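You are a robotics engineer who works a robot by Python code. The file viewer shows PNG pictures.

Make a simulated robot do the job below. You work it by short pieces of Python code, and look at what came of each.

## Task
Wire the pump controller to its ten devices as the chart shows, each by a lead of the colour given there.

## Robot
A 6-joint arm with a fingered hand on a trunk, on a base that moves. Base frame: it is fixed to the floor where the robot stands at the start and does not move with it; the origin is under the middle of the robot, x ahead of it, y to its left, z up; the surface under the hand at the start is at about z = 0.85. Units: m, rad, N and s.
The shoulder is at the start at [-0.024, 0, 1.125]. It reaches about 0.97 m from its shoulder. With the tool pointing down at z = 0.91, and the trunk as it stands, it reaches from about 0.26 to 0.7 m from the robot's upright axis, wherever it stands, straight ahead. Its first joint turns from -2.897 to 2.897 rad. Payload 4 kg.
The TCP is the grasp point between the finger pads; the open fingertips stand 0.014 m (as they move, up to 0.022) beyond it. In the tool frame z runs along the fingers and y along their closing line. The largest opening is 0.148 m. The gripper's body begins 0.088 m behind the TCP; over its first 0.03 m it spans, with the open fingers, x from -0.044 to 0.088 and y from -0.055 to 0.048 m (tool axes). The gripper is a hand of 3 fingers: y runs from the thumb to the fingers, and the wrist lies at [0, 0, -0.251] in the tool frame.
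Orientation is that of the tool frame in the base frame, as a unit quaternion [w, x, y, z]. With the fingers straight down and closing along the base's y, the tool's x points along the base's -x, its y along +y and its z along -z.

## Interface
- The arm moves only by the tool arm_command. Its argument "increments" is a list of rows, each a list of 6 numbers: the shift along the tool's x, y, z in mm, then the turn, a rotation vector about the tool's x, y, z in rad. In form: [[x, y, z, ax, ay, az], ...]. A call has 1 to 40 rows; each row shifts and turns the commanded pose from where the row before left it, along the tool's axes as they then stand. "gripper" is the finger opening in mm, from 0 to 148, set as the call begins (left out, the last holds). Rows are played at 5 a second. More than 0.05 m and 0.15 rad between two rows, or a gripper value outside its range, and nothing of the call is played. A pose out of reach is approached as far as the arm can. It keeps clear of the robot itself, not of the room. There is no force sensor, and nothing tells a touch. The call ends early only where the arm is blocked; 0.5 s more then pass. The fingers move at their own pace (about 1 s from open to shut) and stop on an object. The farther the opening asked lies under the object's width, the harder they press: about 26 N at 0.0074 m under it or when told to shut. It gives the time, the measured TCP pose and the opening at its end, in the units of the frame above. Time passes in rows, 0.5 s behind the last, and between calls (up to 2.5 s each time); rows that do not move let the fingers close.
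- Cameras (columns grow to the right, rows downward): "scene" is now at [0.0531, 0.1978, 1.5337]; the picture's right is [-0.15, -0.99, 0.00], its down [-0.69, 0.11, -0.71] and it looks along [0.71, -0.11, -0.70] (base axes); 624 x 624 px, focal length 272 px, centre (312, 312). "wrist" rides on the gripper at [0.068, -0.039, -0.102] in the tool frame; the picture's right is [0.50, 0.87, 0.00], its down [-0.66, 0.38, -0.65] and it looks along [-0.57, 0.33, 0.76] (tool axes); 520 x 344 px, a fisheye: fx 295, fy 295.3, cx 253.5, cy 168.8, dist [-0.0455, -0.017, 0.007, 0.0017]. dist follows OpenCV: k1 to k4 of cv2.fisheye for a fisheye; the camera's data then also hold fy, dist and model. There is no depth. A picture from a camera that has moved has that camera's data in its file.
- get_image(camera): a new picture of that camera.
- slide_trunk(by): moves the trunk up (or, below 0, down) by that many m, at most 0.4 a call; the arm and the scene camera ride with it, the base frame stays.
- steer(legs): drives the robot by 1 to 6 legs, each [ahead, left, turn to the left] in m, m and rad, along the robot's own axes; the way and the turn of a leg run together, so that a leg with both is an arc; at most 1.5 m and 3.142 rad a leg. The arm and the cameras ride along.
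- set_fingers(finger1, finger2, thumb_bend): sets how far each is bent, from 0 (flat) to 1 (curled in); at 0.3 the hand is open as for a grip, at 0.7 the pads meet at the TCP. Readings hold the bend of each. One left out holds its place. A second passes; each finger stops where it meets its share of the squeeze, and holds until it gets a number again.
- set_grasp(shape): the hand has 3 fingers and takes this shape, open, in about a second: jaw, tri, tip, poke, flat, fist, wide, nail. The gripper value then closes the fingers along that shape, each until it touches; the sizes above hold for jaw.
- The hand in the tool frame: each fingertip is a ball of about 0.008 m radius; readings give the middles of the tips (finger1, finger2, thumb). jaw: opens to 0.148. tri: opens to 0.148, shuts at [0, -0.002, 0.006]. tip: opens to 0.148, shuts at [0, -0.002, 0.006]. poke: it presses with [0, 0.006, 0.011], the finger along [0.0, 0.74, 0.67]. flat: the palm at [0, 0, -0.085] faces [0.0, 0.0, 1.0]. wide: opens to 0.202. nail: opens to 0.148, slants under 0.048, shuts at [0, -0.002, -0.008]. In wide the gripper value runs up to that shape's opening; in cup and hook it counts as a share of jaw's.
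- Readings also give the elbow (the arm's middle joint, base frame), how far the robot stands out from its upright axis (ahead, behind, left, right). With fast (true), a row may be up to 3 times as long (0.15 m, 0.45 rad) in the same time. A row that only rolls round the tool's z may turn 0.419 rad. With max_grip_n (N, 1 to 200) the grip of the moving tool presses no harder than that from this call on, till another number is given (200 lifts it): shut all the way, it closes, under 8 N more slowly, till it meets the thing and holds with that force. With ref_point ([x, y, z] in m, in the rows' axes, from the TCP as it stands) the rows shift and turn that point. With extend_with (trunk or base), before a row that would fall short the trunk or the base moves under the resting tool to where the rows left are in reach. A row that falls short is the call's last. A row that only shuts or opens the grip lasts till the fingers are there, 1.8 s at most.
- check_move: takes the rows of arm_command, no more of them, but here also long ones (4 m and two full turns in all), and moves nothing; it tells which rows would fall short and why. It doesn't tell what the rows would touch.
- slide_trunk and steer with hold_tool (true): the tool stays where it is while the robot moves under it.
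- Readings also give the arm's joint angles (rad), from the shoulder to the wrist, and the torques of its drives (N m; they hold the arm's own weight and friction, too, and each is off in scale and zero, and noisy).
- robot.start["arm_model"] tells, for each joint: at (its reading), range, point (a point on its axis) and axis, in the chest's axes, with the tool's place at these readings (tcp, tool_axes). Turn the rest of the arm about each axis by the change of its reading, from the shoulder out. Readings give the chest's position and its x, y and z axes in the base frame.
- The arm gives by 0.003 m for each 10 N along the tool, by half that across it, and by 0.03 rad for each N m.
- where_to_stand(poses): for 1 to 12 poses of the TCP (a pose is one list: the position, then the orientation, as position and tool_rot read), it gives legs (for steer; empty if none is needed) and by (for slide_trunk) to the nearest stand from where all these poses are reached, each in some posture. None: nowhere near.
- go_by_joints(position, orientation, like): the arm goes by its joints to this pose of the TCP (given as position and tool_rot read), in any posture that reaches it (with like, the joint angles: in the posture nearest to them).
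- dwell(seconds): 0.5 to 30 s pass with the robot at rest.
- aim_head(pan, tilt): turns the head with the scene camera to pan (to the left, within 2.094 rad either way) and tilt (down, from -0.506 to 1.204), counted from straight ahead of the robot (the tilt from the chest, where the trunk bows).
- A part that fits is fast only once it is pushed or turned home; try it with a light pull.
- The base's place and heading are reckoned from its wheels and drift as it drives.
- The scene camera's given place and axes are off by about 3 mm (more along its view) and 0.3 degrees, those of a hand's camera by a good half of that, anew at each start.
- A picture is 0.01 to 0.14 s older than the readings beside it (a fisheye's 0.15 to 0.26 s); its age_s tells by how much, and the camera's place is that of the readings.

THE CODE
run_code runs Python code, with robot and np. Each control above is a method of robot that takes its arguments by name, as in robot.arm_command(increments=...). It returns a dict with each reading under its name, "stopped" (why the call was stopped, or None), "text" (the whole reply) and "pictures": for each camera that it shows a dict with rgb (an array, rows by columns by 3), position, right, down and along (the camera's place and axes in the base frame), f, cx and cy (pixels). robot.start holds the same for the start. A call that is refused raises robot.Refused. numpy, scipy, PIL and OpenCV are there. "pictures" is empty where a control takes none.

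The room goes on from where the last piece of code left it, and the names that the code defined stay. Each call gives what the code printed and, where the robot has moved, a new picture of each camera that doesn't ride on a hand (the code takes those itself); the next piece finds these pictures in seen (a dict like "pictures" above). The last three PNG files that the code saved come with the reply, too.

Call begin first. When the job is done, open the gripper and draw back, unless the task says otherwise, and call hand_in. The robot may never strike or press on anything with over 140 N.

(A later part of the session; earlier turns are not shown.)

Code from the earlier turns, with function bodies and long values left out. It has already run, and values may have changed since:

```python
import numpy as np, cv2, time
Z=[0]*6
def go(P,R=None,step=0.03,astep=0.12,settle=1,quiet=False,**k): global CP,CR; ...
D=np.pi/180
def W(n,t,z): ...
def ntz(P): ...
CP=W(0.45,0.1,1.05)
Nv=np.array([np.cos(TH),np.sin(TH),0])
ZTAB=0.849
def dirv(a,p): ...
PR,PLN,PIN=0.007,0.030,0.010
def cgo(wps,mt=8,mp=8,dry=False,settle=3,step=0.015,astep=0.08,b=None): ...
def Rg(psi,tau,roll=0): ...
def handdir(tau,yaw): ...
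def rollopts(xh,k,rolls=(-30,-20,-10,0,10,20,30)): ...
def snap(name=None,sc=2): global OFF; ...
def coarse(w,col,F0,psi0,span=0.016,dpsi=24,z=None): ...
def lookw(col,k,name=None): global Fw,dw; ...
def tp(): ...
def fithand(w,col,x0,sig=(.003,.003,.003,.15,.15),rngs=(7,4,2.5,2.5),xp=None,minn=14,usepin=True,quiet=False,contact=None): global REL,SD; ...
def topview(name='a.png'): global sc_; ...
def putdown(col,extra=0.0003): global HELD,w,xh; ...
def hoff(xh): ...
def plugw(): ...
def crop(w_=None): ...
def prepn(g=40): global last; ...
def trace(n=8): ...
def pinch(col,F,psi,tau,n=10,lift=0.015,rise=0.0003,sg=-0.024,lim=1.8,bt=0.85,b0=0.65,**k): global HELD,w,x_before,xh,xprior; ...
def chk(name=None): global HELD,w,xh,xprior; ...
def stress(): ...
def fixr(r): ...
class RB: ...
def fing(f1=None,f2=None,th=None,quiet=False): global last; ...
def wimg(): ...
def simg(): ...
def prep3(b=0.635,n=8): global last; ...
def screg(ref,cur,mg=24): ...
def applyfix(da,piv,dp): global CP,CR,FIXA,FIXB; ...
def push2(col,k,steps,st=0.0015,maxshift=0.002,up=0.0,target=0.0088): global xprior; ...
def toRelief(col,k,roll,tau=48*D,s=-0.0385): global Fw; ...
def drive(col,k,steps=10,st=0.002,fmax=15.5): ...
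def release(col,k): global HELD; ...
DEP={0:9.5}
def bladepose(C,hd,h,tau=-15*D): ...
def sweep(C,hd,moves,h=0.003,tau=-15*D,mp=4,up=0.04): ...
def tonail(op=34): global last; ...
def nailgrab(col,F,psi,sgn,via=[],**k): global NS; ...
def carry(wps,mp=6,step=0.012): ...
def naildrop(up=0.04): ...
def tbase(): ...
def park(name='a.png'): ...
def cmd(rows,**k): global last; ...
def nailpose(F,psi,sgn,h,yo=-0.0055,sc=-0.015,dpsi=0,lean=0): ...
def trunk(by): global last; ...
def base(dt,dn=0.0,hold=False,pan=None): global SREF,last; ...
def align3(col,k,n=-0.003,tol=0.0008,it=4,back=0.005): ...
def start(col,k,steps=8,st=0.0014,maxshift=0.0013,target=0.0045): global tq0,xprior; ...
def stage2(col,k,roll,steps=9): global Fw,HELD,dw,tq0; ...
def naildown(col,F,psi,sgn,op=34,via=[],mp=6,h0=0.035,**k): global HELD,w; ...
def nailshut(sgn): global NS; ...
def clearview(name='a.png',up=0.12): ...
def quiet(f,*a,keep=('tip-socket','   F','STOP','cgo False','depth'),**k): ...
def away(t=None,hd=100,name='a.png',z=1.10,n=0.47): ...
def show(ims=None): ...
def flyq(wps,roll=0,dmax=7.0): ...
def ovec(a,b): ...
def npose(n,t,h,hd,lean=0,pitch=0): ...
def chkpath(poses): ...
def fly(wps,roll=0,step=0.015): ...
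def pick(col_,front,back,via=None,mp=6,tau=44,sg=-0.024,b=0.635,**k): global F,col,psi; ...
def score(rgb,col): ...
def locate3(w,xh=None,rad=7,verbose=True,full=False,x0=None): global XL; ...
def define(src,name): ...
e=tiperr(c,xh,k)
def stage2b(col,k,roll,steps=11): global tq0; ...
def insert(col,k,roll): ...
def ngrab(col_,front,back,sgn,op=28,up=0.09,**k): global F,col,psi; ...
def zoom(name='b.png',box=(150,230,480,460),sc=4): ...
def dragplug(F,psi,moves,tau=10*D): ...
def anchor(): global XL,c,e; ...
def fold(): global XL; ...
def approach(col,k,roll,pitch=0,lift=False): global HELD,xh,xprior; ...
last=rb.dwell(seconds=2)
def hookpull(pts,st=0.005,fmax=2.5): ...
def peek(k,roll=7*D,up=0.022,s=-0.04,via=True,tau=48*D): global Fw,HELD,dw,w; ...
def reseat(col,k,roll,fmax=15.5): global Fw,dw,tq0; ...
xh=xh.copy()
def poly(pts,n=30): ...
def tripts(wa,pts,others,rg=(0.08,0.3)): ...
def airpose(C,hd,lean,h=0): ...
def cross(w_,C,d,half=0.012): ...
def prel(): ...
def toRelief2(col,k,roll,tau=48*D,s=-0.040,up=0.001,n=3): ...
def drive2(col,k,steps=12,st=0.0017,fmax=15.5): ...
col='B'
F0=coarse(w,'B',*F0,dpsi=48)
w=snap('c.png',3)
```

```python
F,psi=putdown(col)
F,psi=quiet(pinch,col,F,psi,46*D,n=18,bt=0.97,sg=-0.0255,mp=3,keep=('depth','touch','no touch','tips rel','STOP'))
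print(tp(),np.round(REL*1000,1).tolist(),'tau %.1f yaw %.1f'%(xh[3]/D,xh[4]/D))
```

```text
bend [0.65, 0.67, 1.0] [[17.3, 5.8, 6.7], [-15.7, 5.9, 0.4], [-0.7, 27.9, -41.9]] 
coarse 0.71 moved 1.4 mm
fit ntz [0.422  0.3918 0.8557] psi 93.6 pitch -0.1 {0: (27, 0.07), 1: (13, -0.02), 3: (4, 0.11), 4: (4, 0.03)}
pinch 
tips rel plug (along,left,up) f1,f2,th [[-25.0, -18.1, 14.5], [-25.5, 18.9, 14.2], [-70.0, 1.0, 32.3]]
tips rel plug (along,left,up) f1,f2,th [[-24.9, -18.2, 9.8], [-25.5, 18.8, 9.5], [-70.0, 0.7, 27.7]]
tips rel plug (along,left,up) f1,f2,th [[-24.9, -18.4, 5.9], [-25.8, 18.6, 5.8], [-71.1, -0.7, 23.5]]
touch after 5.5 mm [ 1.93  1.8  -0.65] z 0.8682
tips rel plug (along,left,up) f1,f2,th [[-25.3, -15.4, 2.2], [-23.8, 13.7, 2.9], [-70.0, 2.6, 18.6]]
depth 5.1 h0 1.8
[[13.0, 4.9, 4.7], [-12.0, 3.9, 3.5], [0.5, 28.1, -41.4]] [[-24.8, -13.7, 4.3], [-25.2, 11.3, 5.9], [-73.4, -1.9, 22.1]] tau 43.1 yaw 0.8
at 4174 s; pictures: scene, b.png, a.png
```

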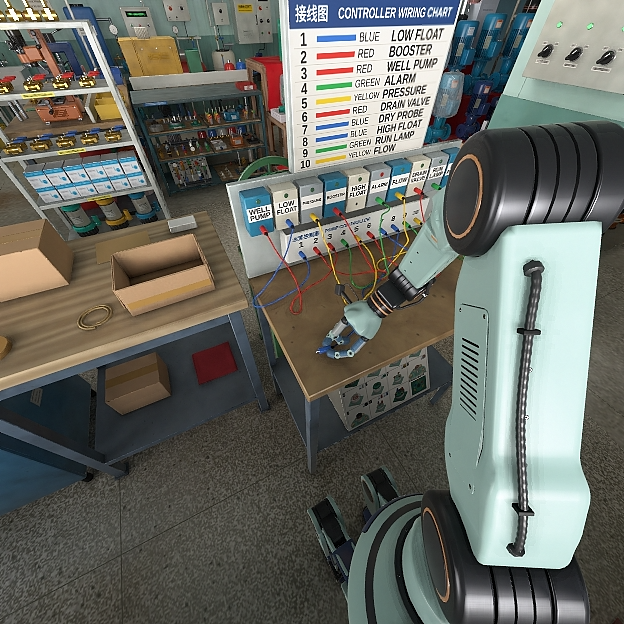

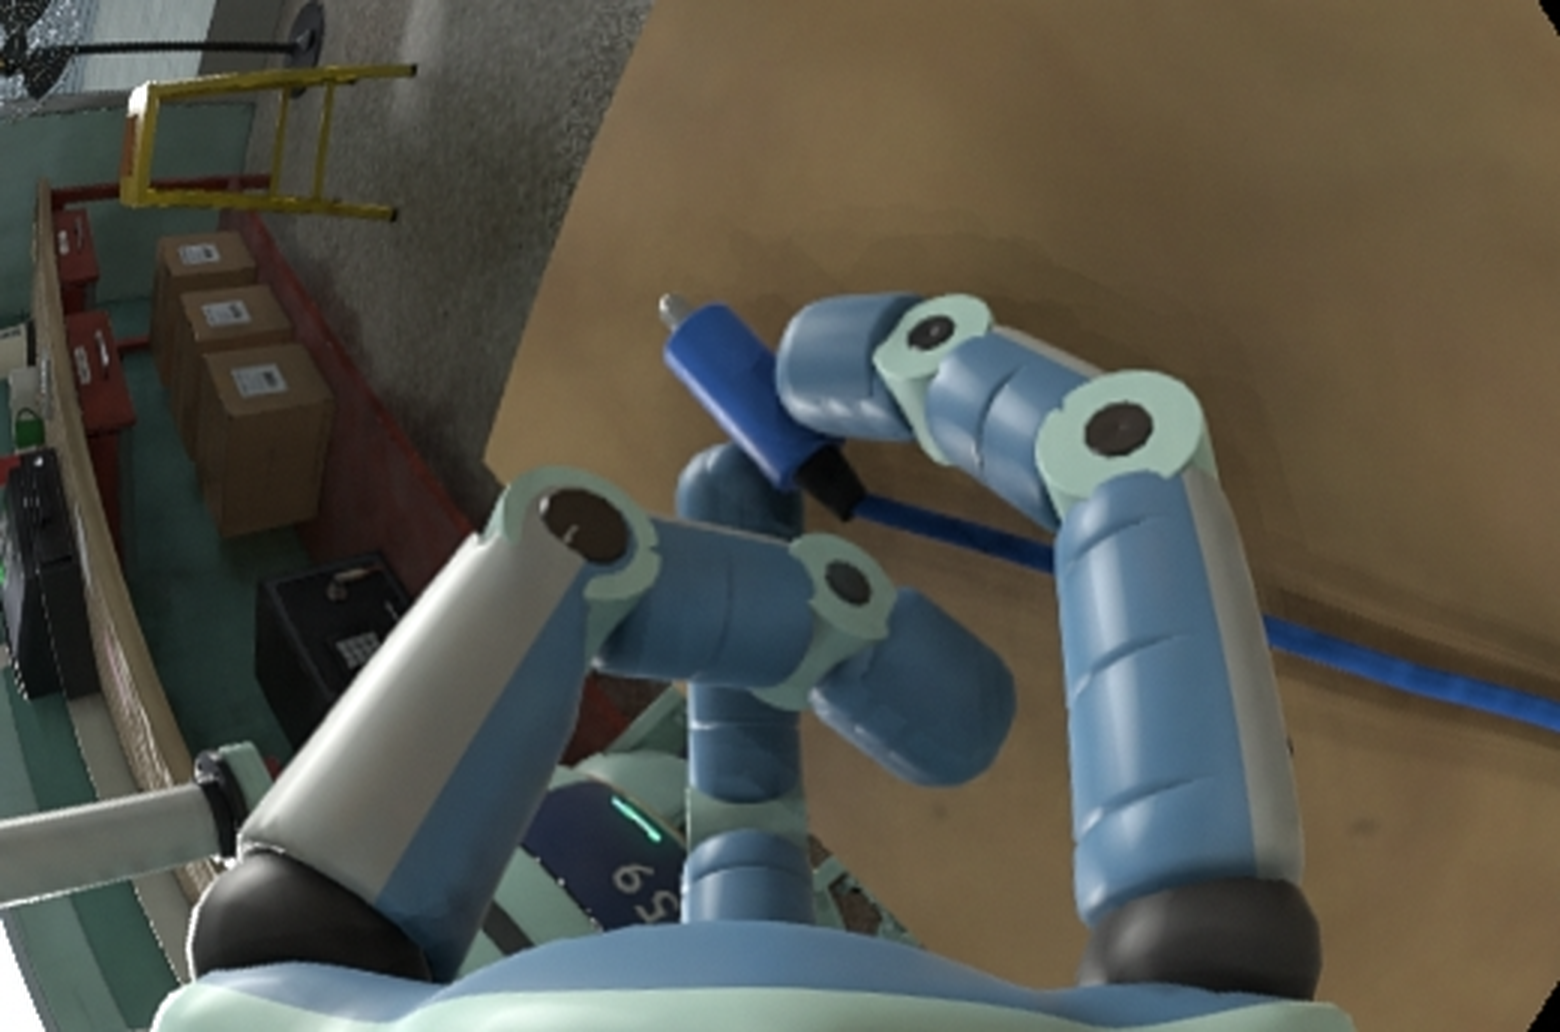

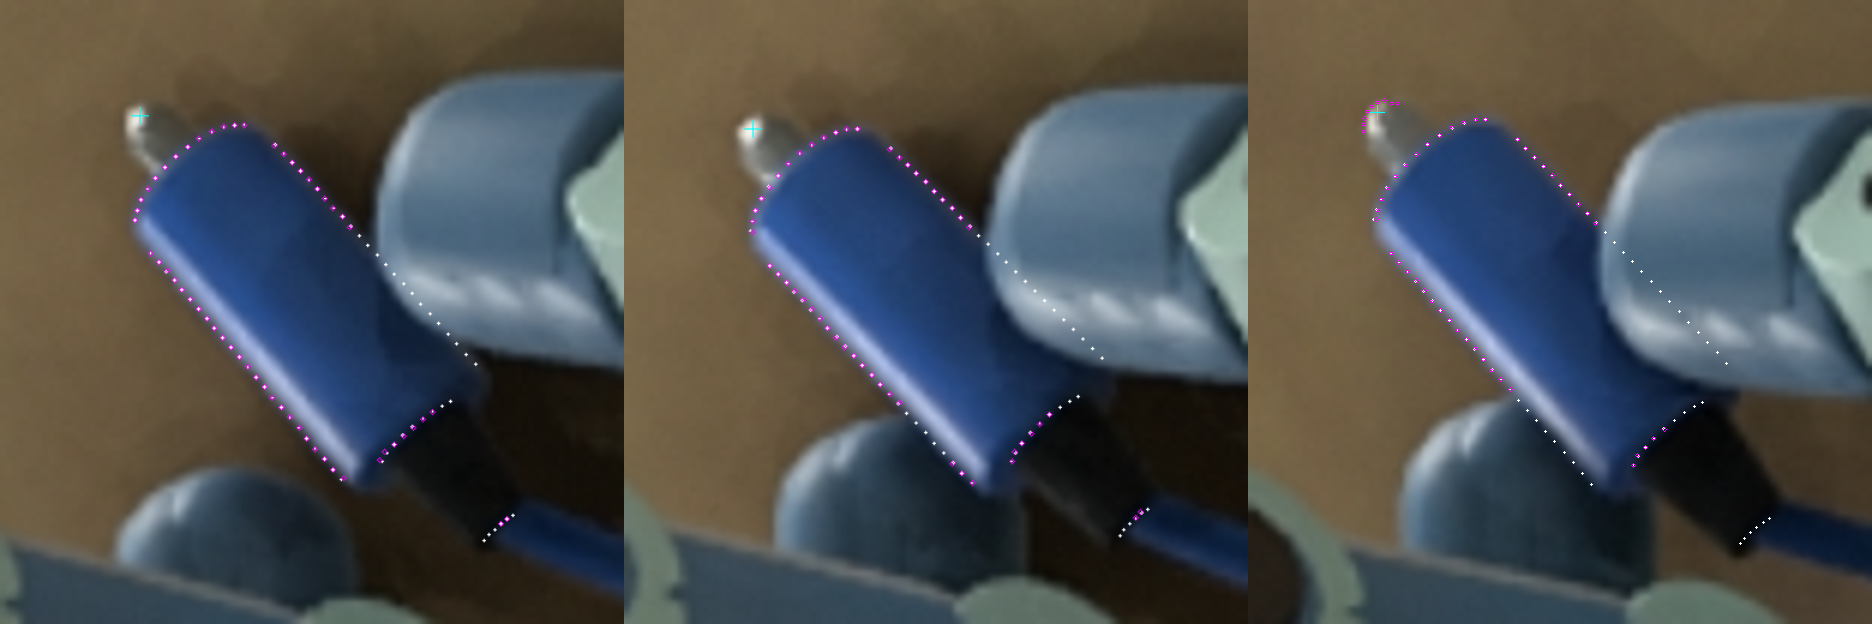

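```python
k=14;ROLL=4*D
chk()
flyq([(.42,.39,.89,90,6),(.41,.33,.95,75,12)],roll=ROLL)
flyq([(.41,.24,1.0,55,15),(.44,.15,1.05,30,15)],roll=ROLL)
flyq([(.51,.10,1.10,15,15)],roll=ROLL)
show();topview('a.png')
```

```text
px [[231.9, 111.0], [262.7, 145.2]] tau 42.9 yaw 1.0 s -25.1 depth 5.3 corr 3.4 [[13.0, 4.9, 4.7], [-12.0, 3.9, 3.5]]
fly 
   px [[232.5, 111.5], [263.3, 144.9]] tau 45.0 yaw -1.0 s -24.6 depth 4.1 corr 3.8 [[13.0, 4.9, 4.7], [-12.0, 3.9, 3.5]]
fly 
   px [[232.3, 111.1], [263.6, 144.6]] tau 42.6 yaw 0.1 s -25.1 depth 5.9 corr 4.4 [[13.0, 4.9, 4.7], [-12.0, 3.9, 3.5]]
fly 
   px [[232.6, 111.2], [263.7, 144.9]] tau 42.9 yaw 0.2 s -24.8 depth 5.6 corr 4.2 [[13.0, 4.9, 4.7], [-12.0, 3.9, 3.5]]
at 4182 s; pictures: scene, b.png, a.png
```

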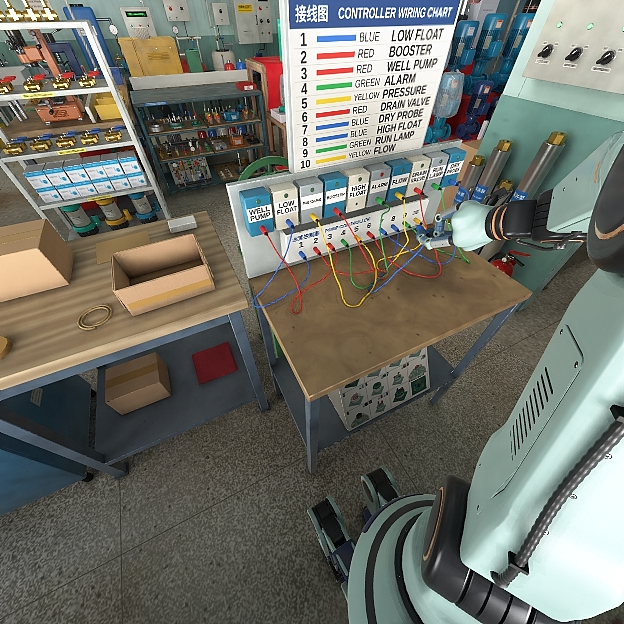

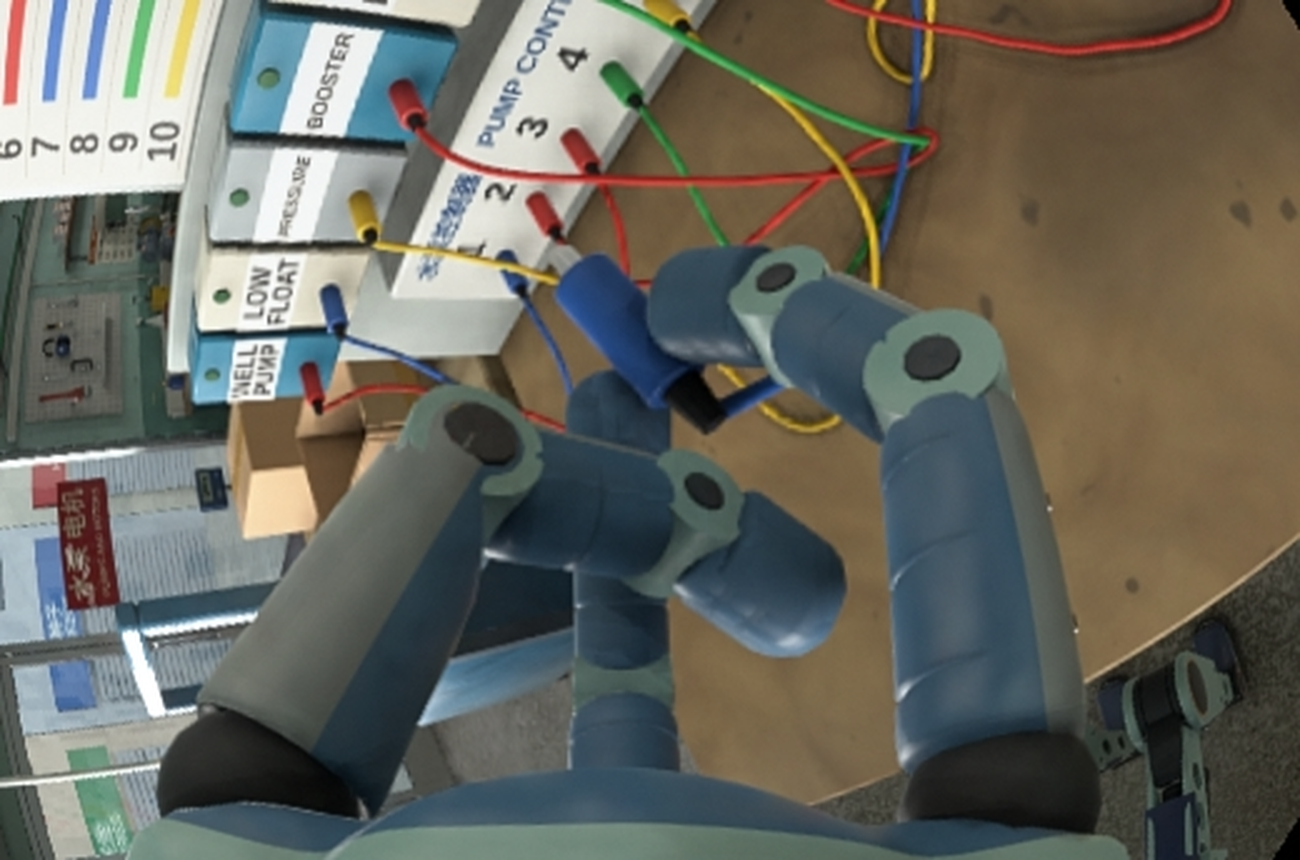

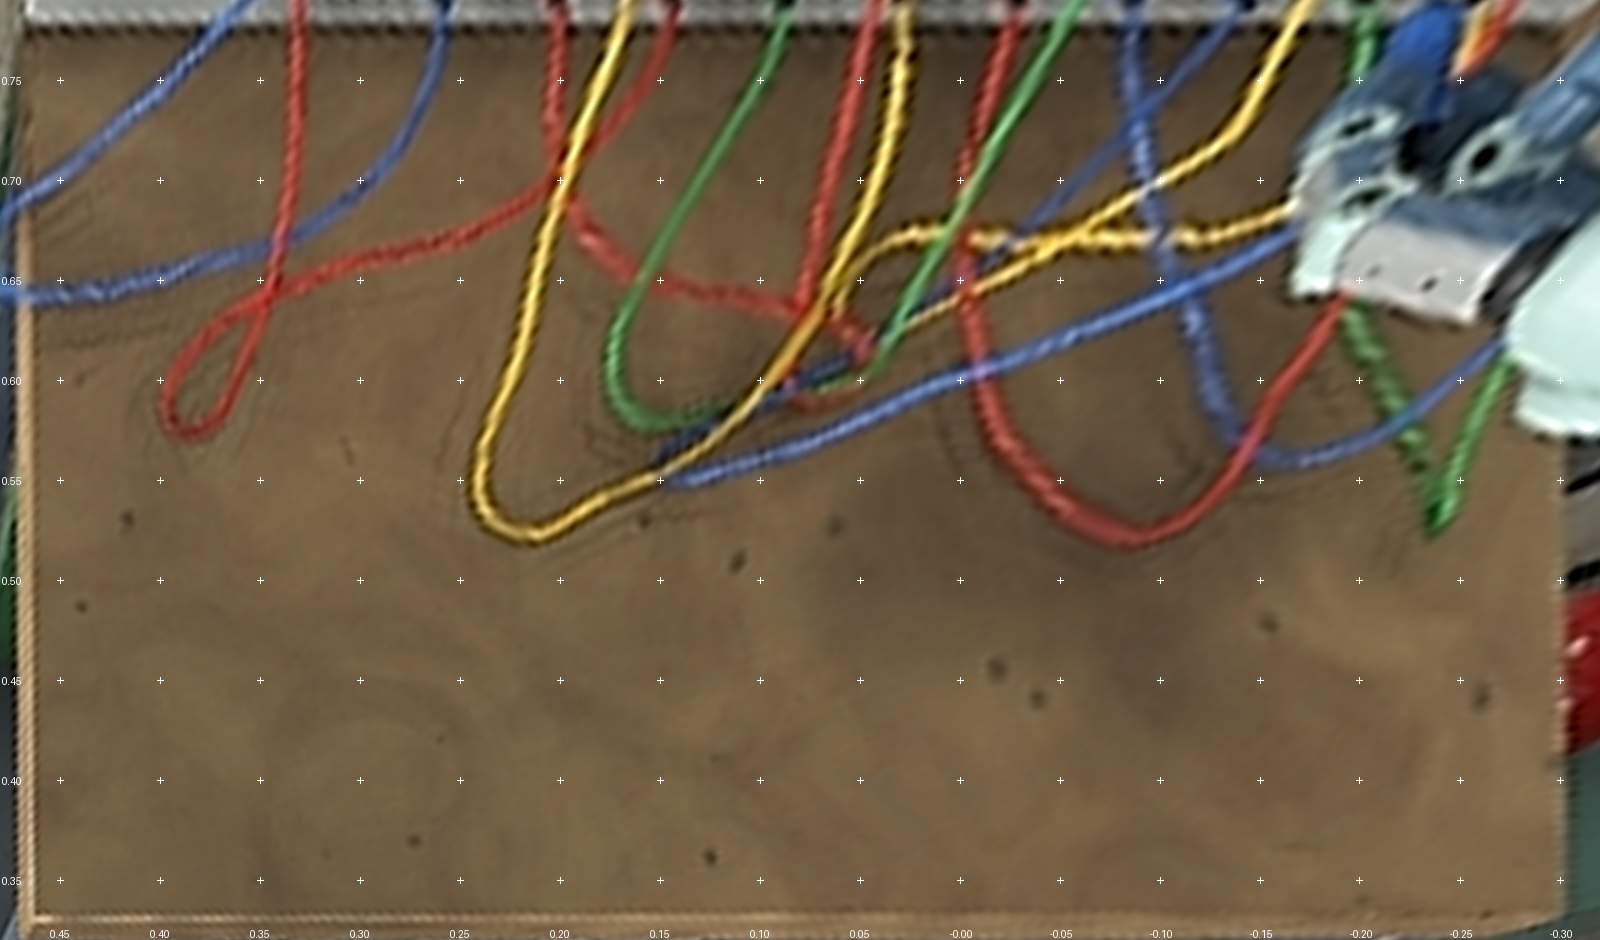

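```python
flyq([(.59,.112,1.085,11.5,10),(.685,.114,1.05,11.5,3)],roll=ROLL,dmax=7.3)
show(quiet(approach,col,k,ROLL))
```

```text
fly 
   px [[233.2, 111.7], [264.1, 144.8]] tau 44.2 yaw -0.8 s -24.8 depth 5.6 corr 4.5 [[13.0, 4.9, 4.7], [-12.0, 3.9, 3.5]]
approach 
[-25.8  -0.3   0.4] axis yaw -0.9 pitch 0.1 | [-24.9, -13.6, 5.1 tau 43.7 yaw -0.2
[-13.2  -0.9   1.4] axis yaw 0.7 pitch -0.1 | [-24.8, -12.7, 4.2 tau 44.0 yaw -1.2
at 4188 s; pictures: scene, a.png, b.png
```

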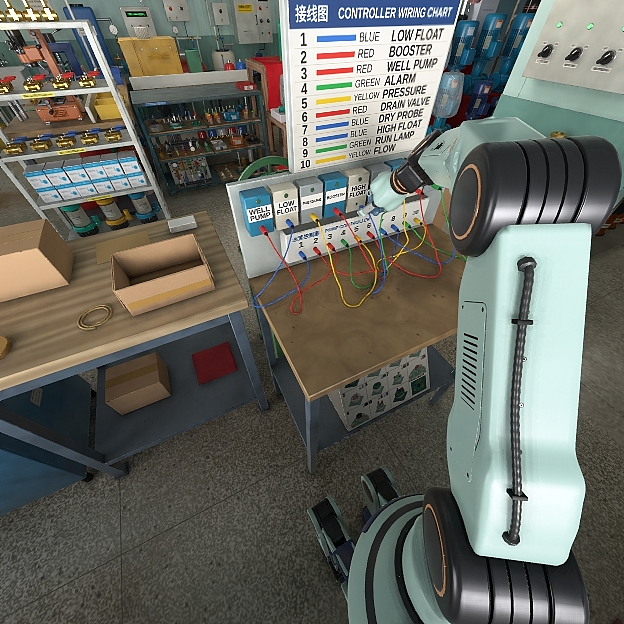

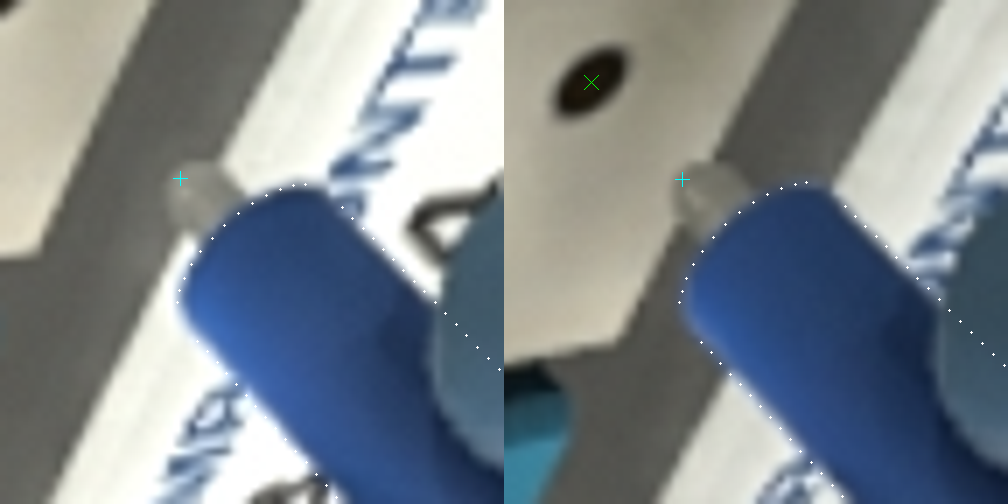

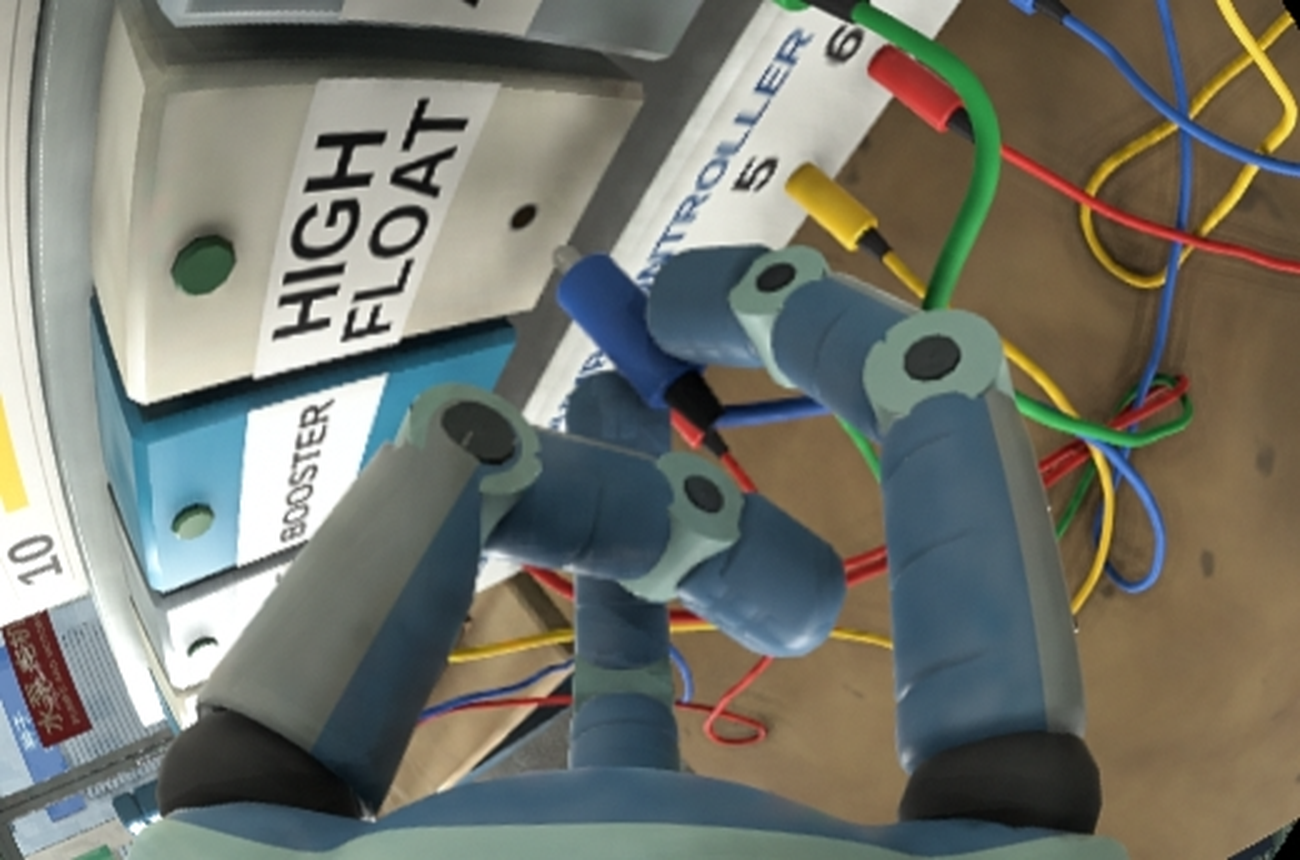

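```python
quiet(align3,col,k)
if np.linalg.norm(e[1:])>0.0012: show();raise RuntimeError('not aligned')
quiet(start,col,k,steps=12,target=0.0042,maxshift=0.002)
```

```text
align3 
[-3.5 -0.3 -2.1] axis yaw 0.1 pitch -0.5 | [-24.8, -13.2, 4.6 tau 43.9 yaw -0.5
[-3.3  0.4  0.1] axis yaw 0.5 pitch -1.2 | [-24.7, -12.8, 4.1 tau 44.6 yaw -0.9
start 
[-3.   0.5  0.2] axis yaw 1.0 pitch -1.1 | [-24.8, -12.9, 4.3 tau 44.5 yaw -1.3   F [ 0.2  0.1 -0.6] s -24.6
[-2.3 -0.6  0.6] axis yaw 1.2 pitch -1.8 | [-24.5, -12.3, 3.4 tau 45.3 yaw -1.6   F [ 0.7 -0.  -0.6] s -24.2
[-0.4  0.1  0.7] axis yaw -0.0 pitch -1.3 | [-24.6, -12.9, 4.3 tau 44.8 yaw -0.4   F [ 0.6  0.2 -0.4] s -24.6
[0.7 0.1 0.6] axis yaw 0.2 pitch 0.2 | [-24.3, -13.0, 4.6 tau 43.2 yaw -0.7   F [ 0.9  0.  -0.4] s -24.2
[ 1.7 -0.3  0.8] axis yaw 0.4 pitch -0.6 | [-24.5, -13.7, 3.4 tau 44.1 yaw -0.9   F [ 2.7 -0.2 -1. ] s -24.1
[ 1.8 -0.2  0.8] axis yaw 0.1 pitch 1.2 | [-24.3, -13.7, 3.6 tau 42.3 yaw -0.8   F [ 2.9  0.1 -0.4] s -23.9
[ 2.4 -0.3  0.8] axis yaw -0.1 pitch -0.6 | [-24.2, -13.2, 3.9 tau 44.0 yaw -0.5   F [ 5.4  0.1 -0.6] s -24.2
[ 2.6 -0.2  0.8] axis yaw 0.1 pitch 0.4 | [-24.1, -13.3, 4.5 tau 43.0 yaw -0.7   F [ 5.6  0.1 -1. ] s -24.0
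[ 3.5 -0.3  0.8] axis yaw -0.5 pitch 2.9 | [-23.6, -13.5, 5.3 tau 40.4 yaw -0.2   F [ 5.5  0.1 -0.5] s -23.3
[ 3.5 -0.3  0.9] axis yaw 0.5 pitch 1.7 | [-23.1, -13.1, 4.8 tau 41.6 yaw -1.2   F [ 6.6 -0.2 -0.8] s -22.6
[ 4.2 -0.1  0.6] axis yaw -0.4 pitch 2.7 | [-22.1, -13.8, 6.4 tau 40.5 yaw -0.5   F [ 6.9  0.  -0.9] s -22.6
[ 3.9 -0.6  1.1] axis yaw 0.9 pitch 3.4 | [-19.4, -13.1, 6.5 tau 39.9 yaw -1.6   F [ 4.5  0.2 -0.4] s -19.3
at 4200 s; pictures: scene, a.png, b.png
```

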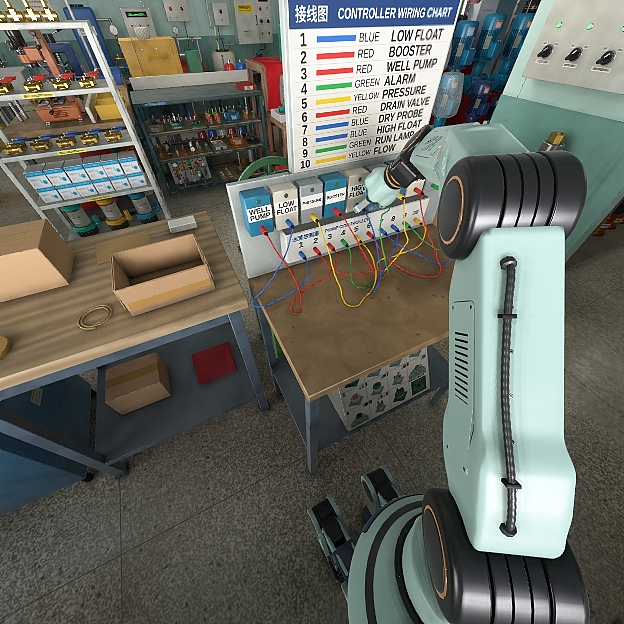

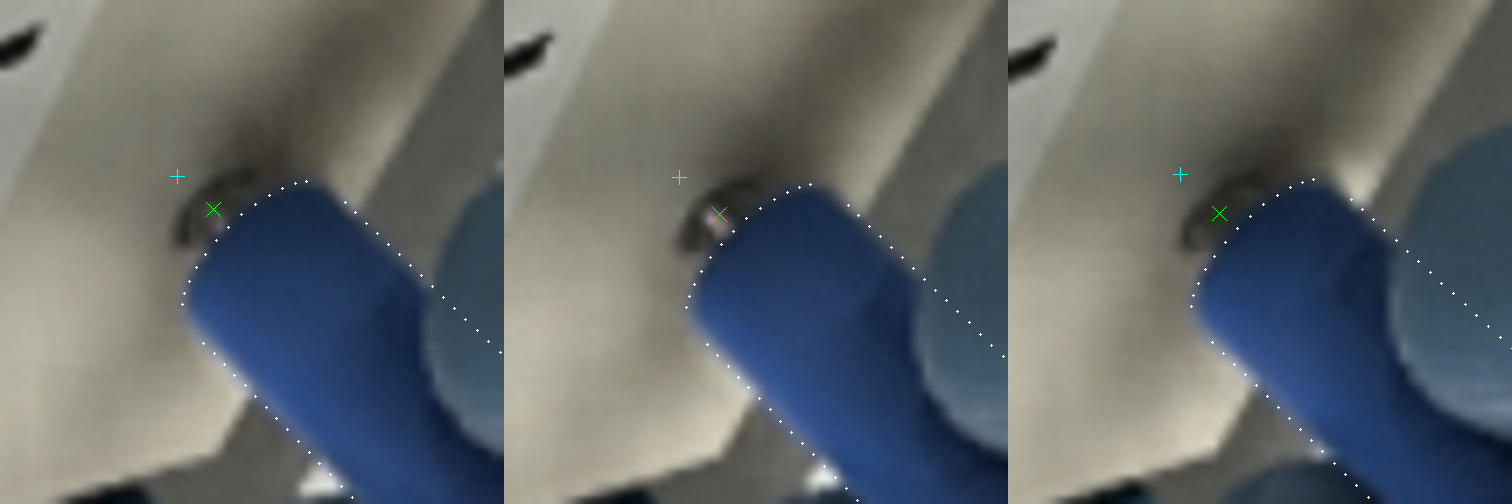

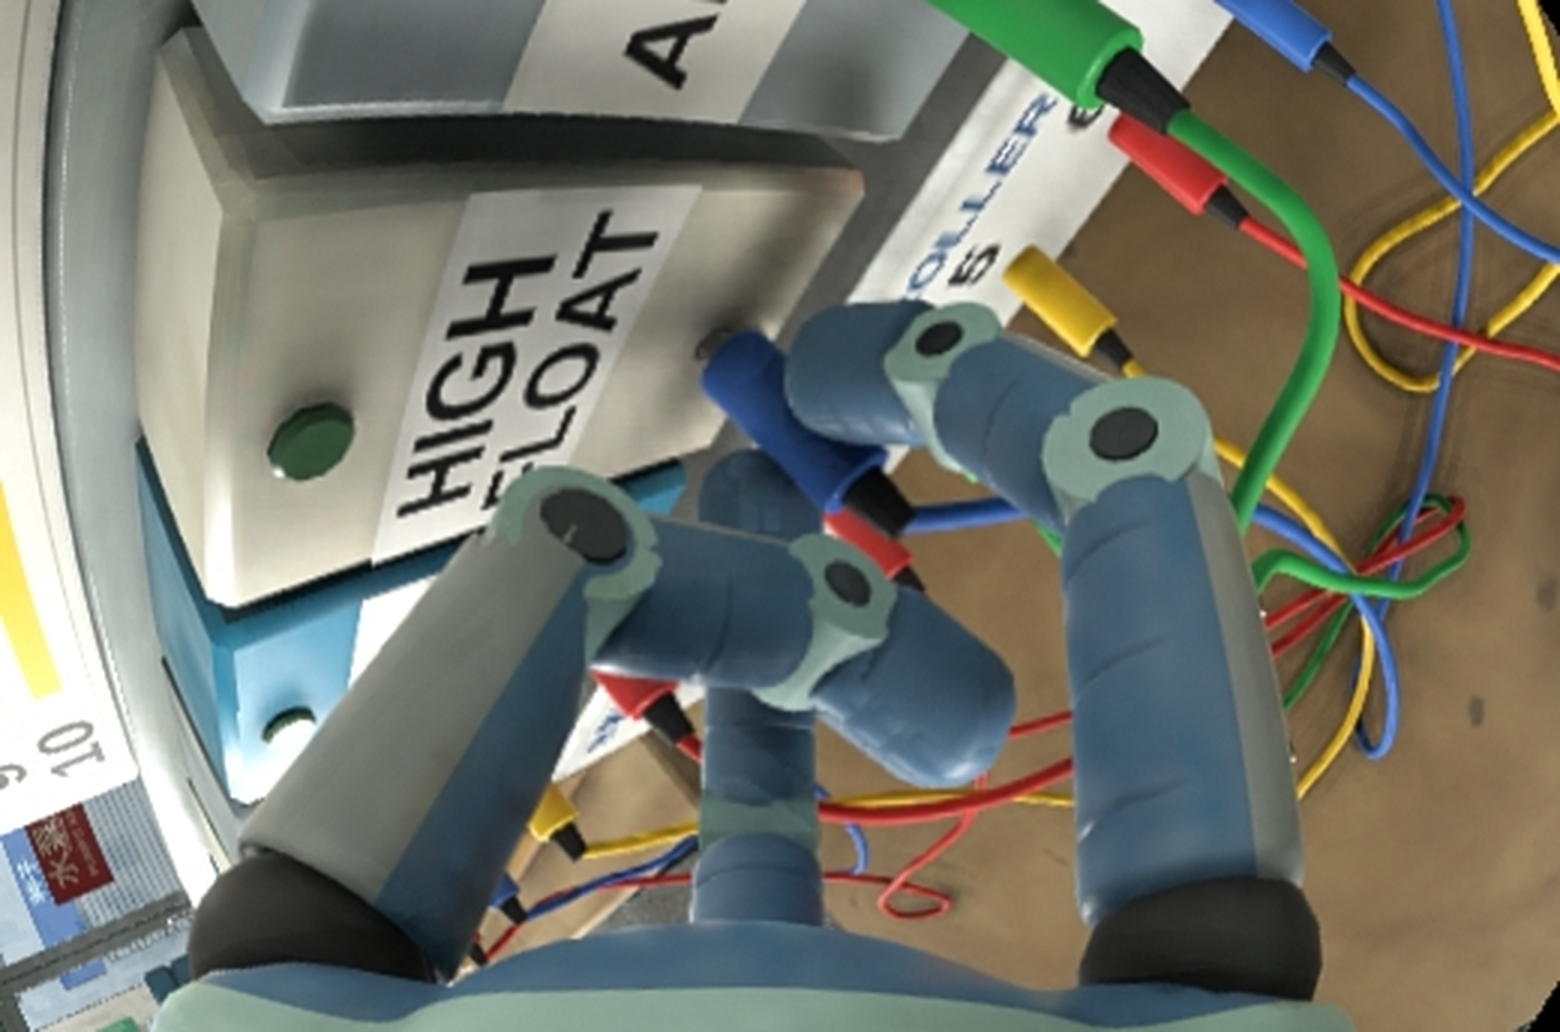

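```python
Fw=w['P']+w['R']@xh[:3];dw=w['R']@handdir(xh[3],xh[4]);cmd([Z],max_grip_n=16);fing(0.615,0.615,None);HELD=None
go(CP-0.008*Nv,step=0.004,settle=2,quiet=True);quiet(lookw,col,k);prel()
ims=toRelief2(col,k,ROLL)
tq0=np.array(last['joint torques']);cmd([Z],max_grip_n=16)
fing(0.66,0.66,None);cmd([Z]*2);i1=quiet(lookw,col,k);prel();show([i1])
```

```text
bend [0.61, 0.61, 0.99] [[22.1, 11.7, 4.1], [-20.6, 12.4, 5.2], [0.5, 27.6, -38.0]] 
lookw 
[ 4.3 -0.2  0.7] axis yaw -0.4 pitch 6.3 | [-28.3, -21.9, 5.7 tau 37.1 yaw -0.5
      REL [[-28.3, -21.9, 5.7], [-27.8, 20.8, 4.5]] mid [-28.1  -0.6   5.1]
lookw 
[ 3.7 -0.1  0.3] axis yaw 1.3 pitch 3.1 | [-46.0, -20.8, -4.2 tau 44.5 yaw -1.8
      REL [[-46.0, -20.8, -4.2], [-44.4, 21.9, -5.5]] mid [-45.2   0.6  -4.9]
lookw 
[ 3.6 -0.1  0.4] axis yaw 1.4 pitch 3.0 | [-44.8, -21.9, -0.8 tau 44.6 yaw -1.9
      REL [[-44.8, -21.9, -0.8], [-43.1, 20.7, -2.1]] mid [-44.   -0.6  -1.5]
bend [0.66, 0.65, 1.0] [[13.2, 8.0, 6.2], [-13.7, 8.2, 5.3], [0.5, 27.6, -38.0]] 
lookw 
[ 4.3  0.2 -0.2] axis yaw 0.9 pitch 3.4 | [-40.8, -13.5, 1.1 tau 44.2 yaw -1.3
      REL [[-40.8, -13.5, 1.1], [-40.9, 13.4, 1.6]] mid [-40.8  -0.    1.4]
at 4207 s; pictures: scene, a.png, b.png
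```

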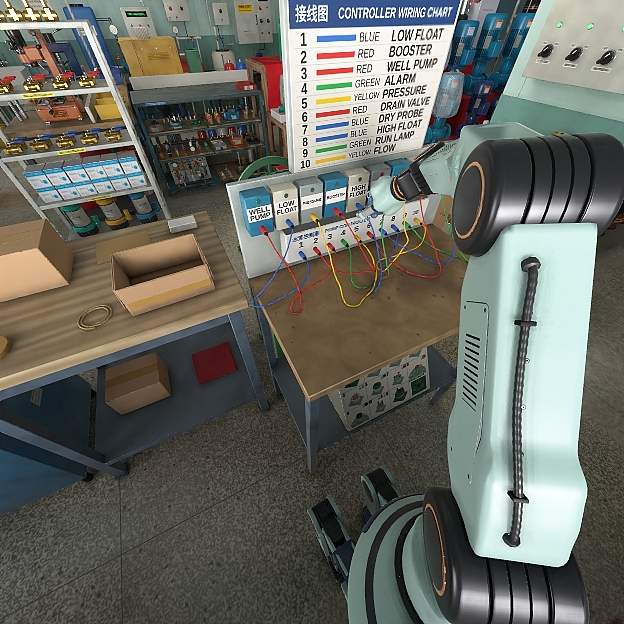

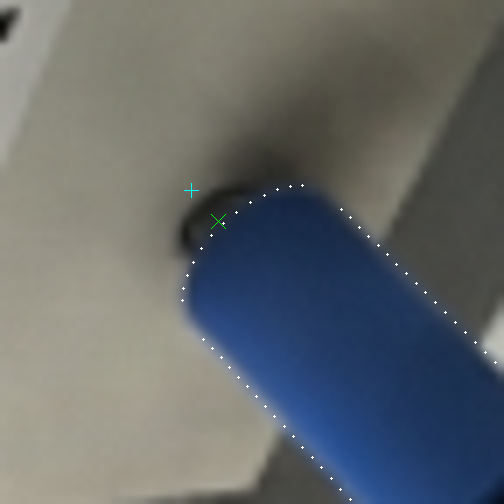

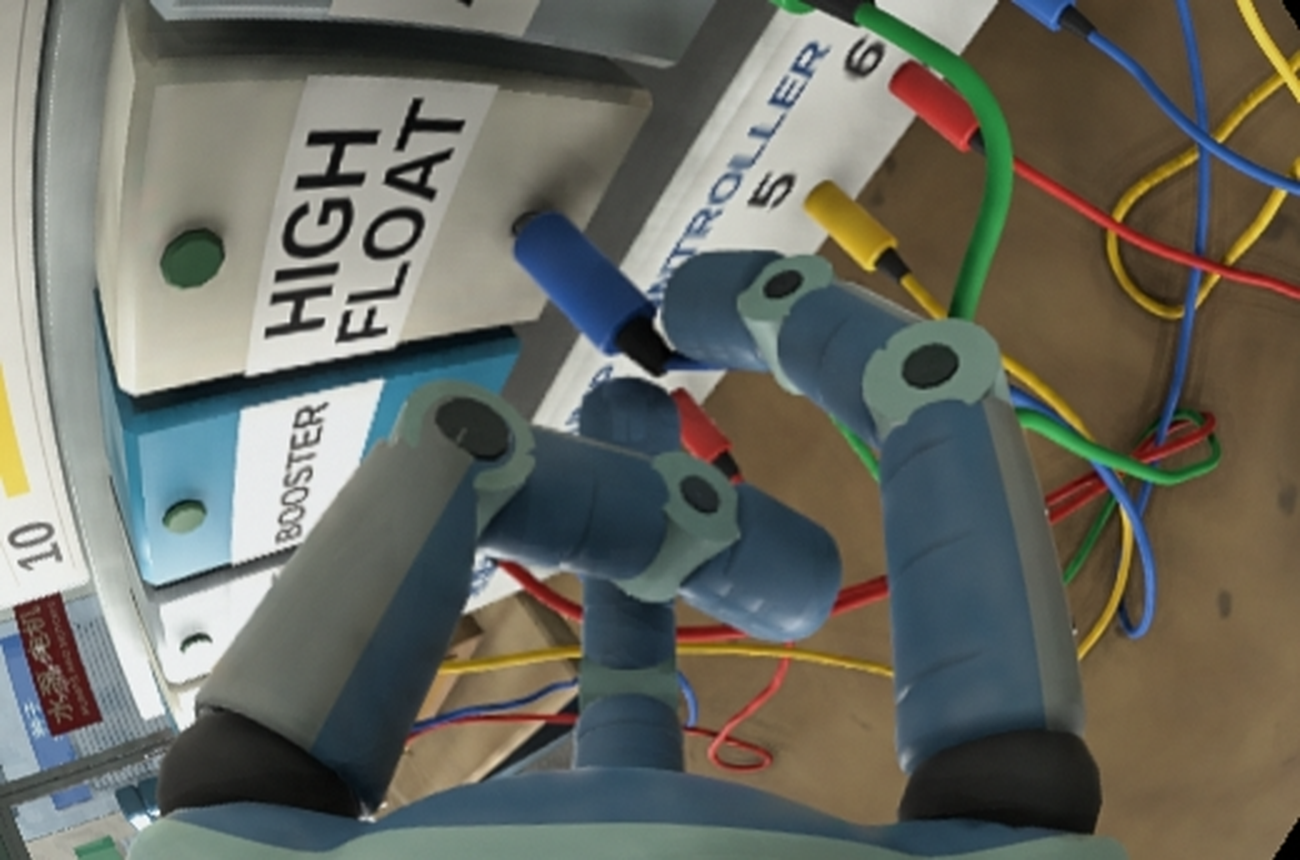

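```python
go(CP+W(0.001,0,-0.001),step=0.001,settle=2,quiet=True);quiet(lookw,col,k);prel()
fing(0.70,0.70,None);cmd([Z]*2);quiet(lookw,col,k);prel()
drive2(col,k,steps=13)
```

```text
lookw 
[ 4.9  0.6 -0.4] axis yaw 0.4 pitch 4.7 | [-39.5, -14.1, 1.2 tau 42.8 yaw -0.9
      REL [[-39.5, -14.1, 1.2], [-39.8, 12.8, 1.8]] mid [-39.6  -0.7   1.5]
bend [0.69, 0.69, 1.0] [[9.2, 3.7, 7.0], [-8.7, 4.2, 7.2], [-0.3, 26.8, -41.0]] 
lookw 
[ 4.5  0.3 -0.2] axis yaw 0.3 pitch 0.7 | [-37.0, -10.2, 0.9 tau 46.9 yaw -0.6
      REL [[-37.0, -10.2, 0.9], [-37.0, 7.7, 0.4]] mid [-37.   -1.3   0.7]
lookw 
[ 4.6  0.2 -0.1] axis yaw 0.2 pitch 1.7 | [-36.7, -11.1, 1.4 tau 45.7 yaw -0.5
   F [5.7 0.  0.3] mid [-36.5  -1.6   1.1]
lookw 
[ 4.7  0.3 -0.2] axis yaw 1.0 pitch 1.6 | [-36.6, -11.3, 0.6 tau 45.8 yaw -1.3
   F [ 7.6 -0.3  0.5] mid [-36.6  -1.9   0.3]
lookw 
[ 5.   0.2 -0.1] axis yaw 1.5 pitch 0.4 | [-35.7, -9.9, -0.5 tau 47.1 yaw -1.7
   F [ 9.7 -0.1  0.8] mid [-36.   -0.9  -0.1]
lookw 
[ 5.2 -0.   0.3] axis yaw 1.2 pitch 1.1 | [-35.0, -9.3, 0.1 tau 46.3 yaw -1.5
   F [11.3  0.3  0.7] mid [-35.4  -0.5  -0.1]
lookw 
[ 7.3 -0.1  0.3] axis yaw -0.3 pitch 1.2 | [-35.1, -9.8, -0.5 tau 46.1 yaw 0.0
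   F [ 9.9 -0.2  0.1] mid [-35.3  -0.4  -0.1]
lookw 
[ 8.5 -0.2  0.4] axis yaw 0.2 pitch 0.9 | [-35.1, -9.6, -0.9 tau 46.5 yaw -0.5
   F [ 9.1 -0.2  0.9] mid [-35.2  -0.2  -0.5]
lookw 
[ 8.4 -0.6  0.9] axis yaw -0.3 pitch -0.0 | [-34.1, -9.3, -1.4 tau 47.3 yaw 0.1
   F [11.4  0.5  0.6] mid [-34.2  -0.9  -1.2]
lookw 
[ 8.7 -0.3  0.4] axis yaw -0.0 pitch -0.3 | [-34.6, -9.4, -1.3 tau 47.6 yaw -0.1
   F [13.5  0.1  0.7] mid [-34.5  -0.3  -1.5]
lookw 
[ 8.4 -0.5  0.7] axis yaw 0.2 pitch -0.5 | [-33.8, -9.1, -1.2 tau 48.1 yaw -0.4
   F [16.6 -0.1 -0.1] mid [-34.1  -0.4  -1.5]
at 4218 s; pictures: scene, a.png, b.png
```

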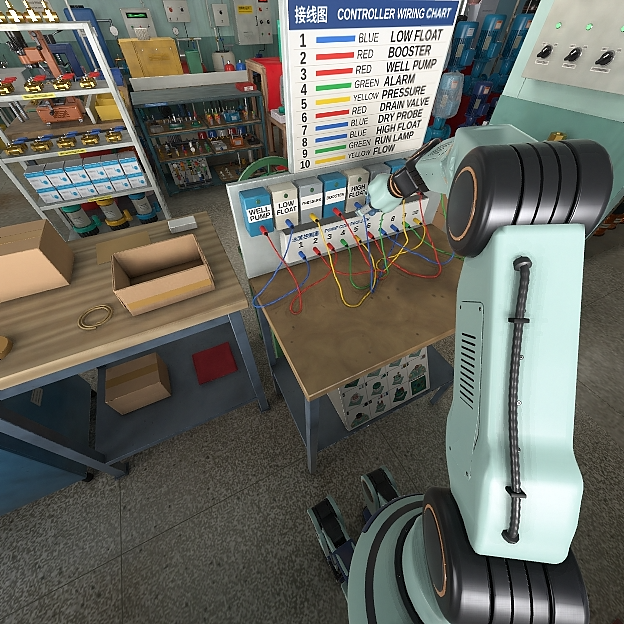

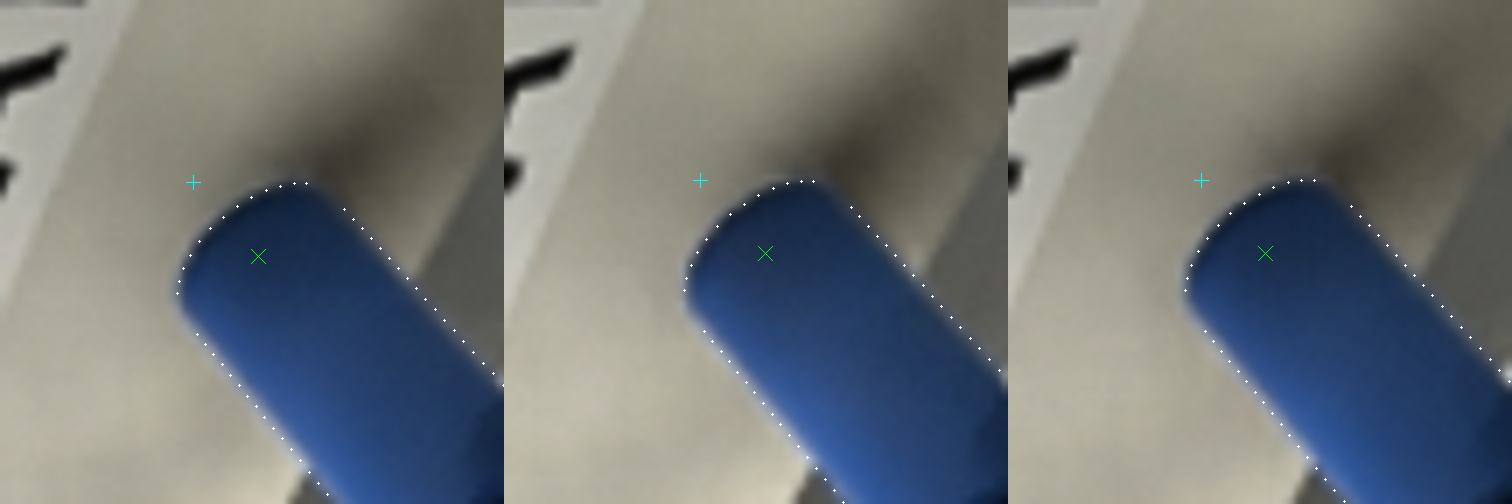

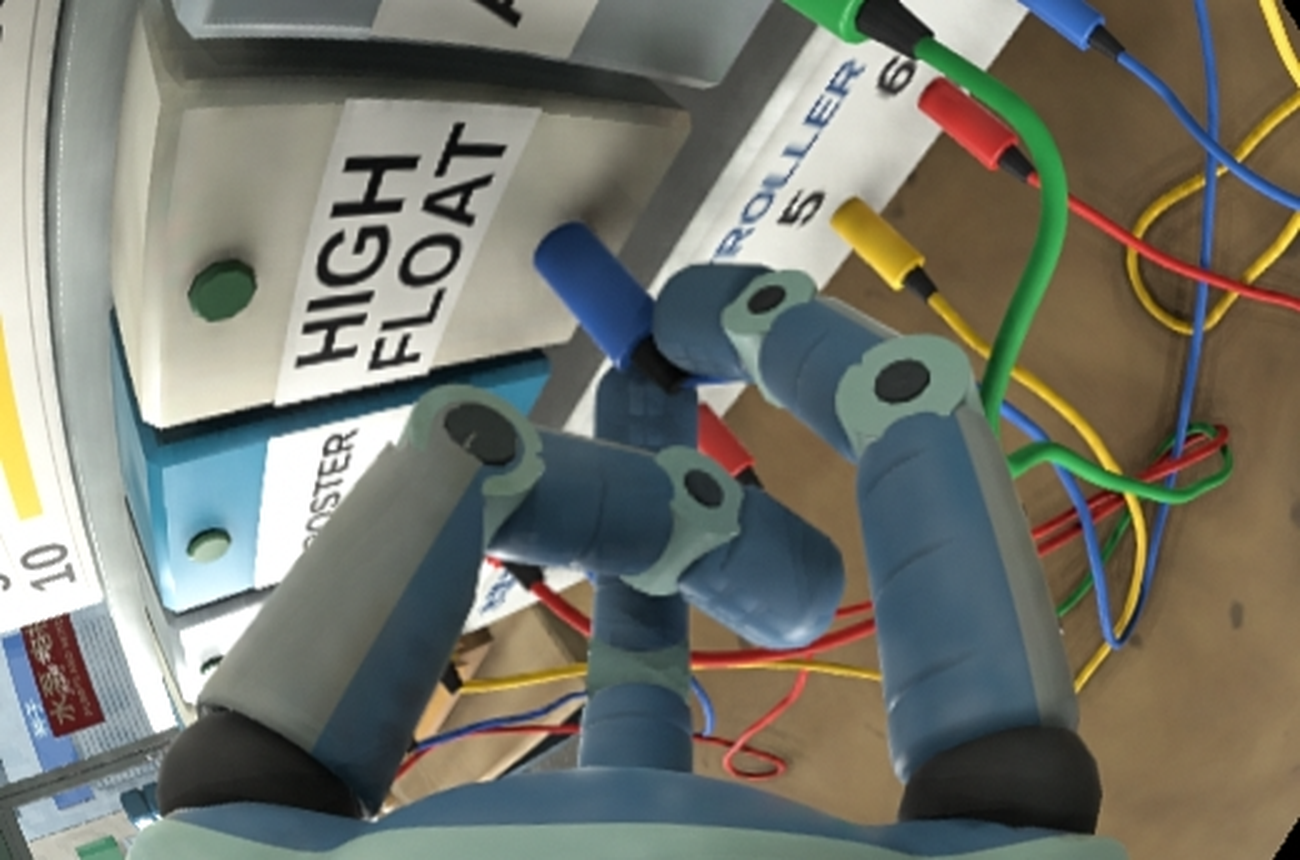

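```python
im=quiet(release,col,k);DEP[k]=round((e[0]+1.2*e[2])*1000,1);show([im]);print({a:float(b) for a,b in sorted(DEP.items())})
away(0.0,hd=90,name='c.png',z=1.16)
```

```text
release 
[ 8.8 -0.1  0.1] axis yaw 0.2 pitch -0.9 | [-38.0, -19.4, -4.9 tau 48.7 yaw -0.2
{0: 9.5, 1: 9.1, 2: 9.1, 3: 8.7, 4: 9.1, 5: 8.9, 6: 9.1, 7: 9.0, 8: 8.8, 9: 9.1, 10: 10.9, 11: 9.5, 12: 9.2, 13: 8.8, 14: 9.0, 15: 9.1, 16: 9.6, 17: 9.1, 18: 9.3, 19: 9.3}
cgo False 19 rows dip 0.25 err 0.0663 jump 0.30 table 236.9 tip panel 41.4 tip-plug14 j6 0.76..2.01 qend [0.91 0.79 0.   0.33 0.47 1.95 1.04]
Traceback (most recent call last):
  File "code413", line 2, in <module>
    away(0.0,hd=90,name='c.png',z=1.16)
    ~~~~^^^^^^^^^^^^^^^^^^^^^^^^^^^^^^^
  File "code210", line 4, in away
    cgo([(CP+0.05*UP-0.04*Nv,CR),(W(n,t,z),Rg(hd*D,20*D))],step=0.03,astep=0.12,settle=1);topview(name)
    ~~~^^^^^^^^^^^^^^^^^^^^^^^^^^^^^^^^^^^^^^^^^^^^^^^^^^^^^^^^^^^^^^^^^^^^^^^^^^^^^^^^^^
  File "code30", line 42, in cgo
    if not ok: raise RuntimeError('plan rejected')
               ^^^^^^^^^^^^^^^^^^^^^^^^^^^^^^^^^^^
RuntimeError: plan rejected
at 4222 s; pictures: scene, a.png, b.png
```

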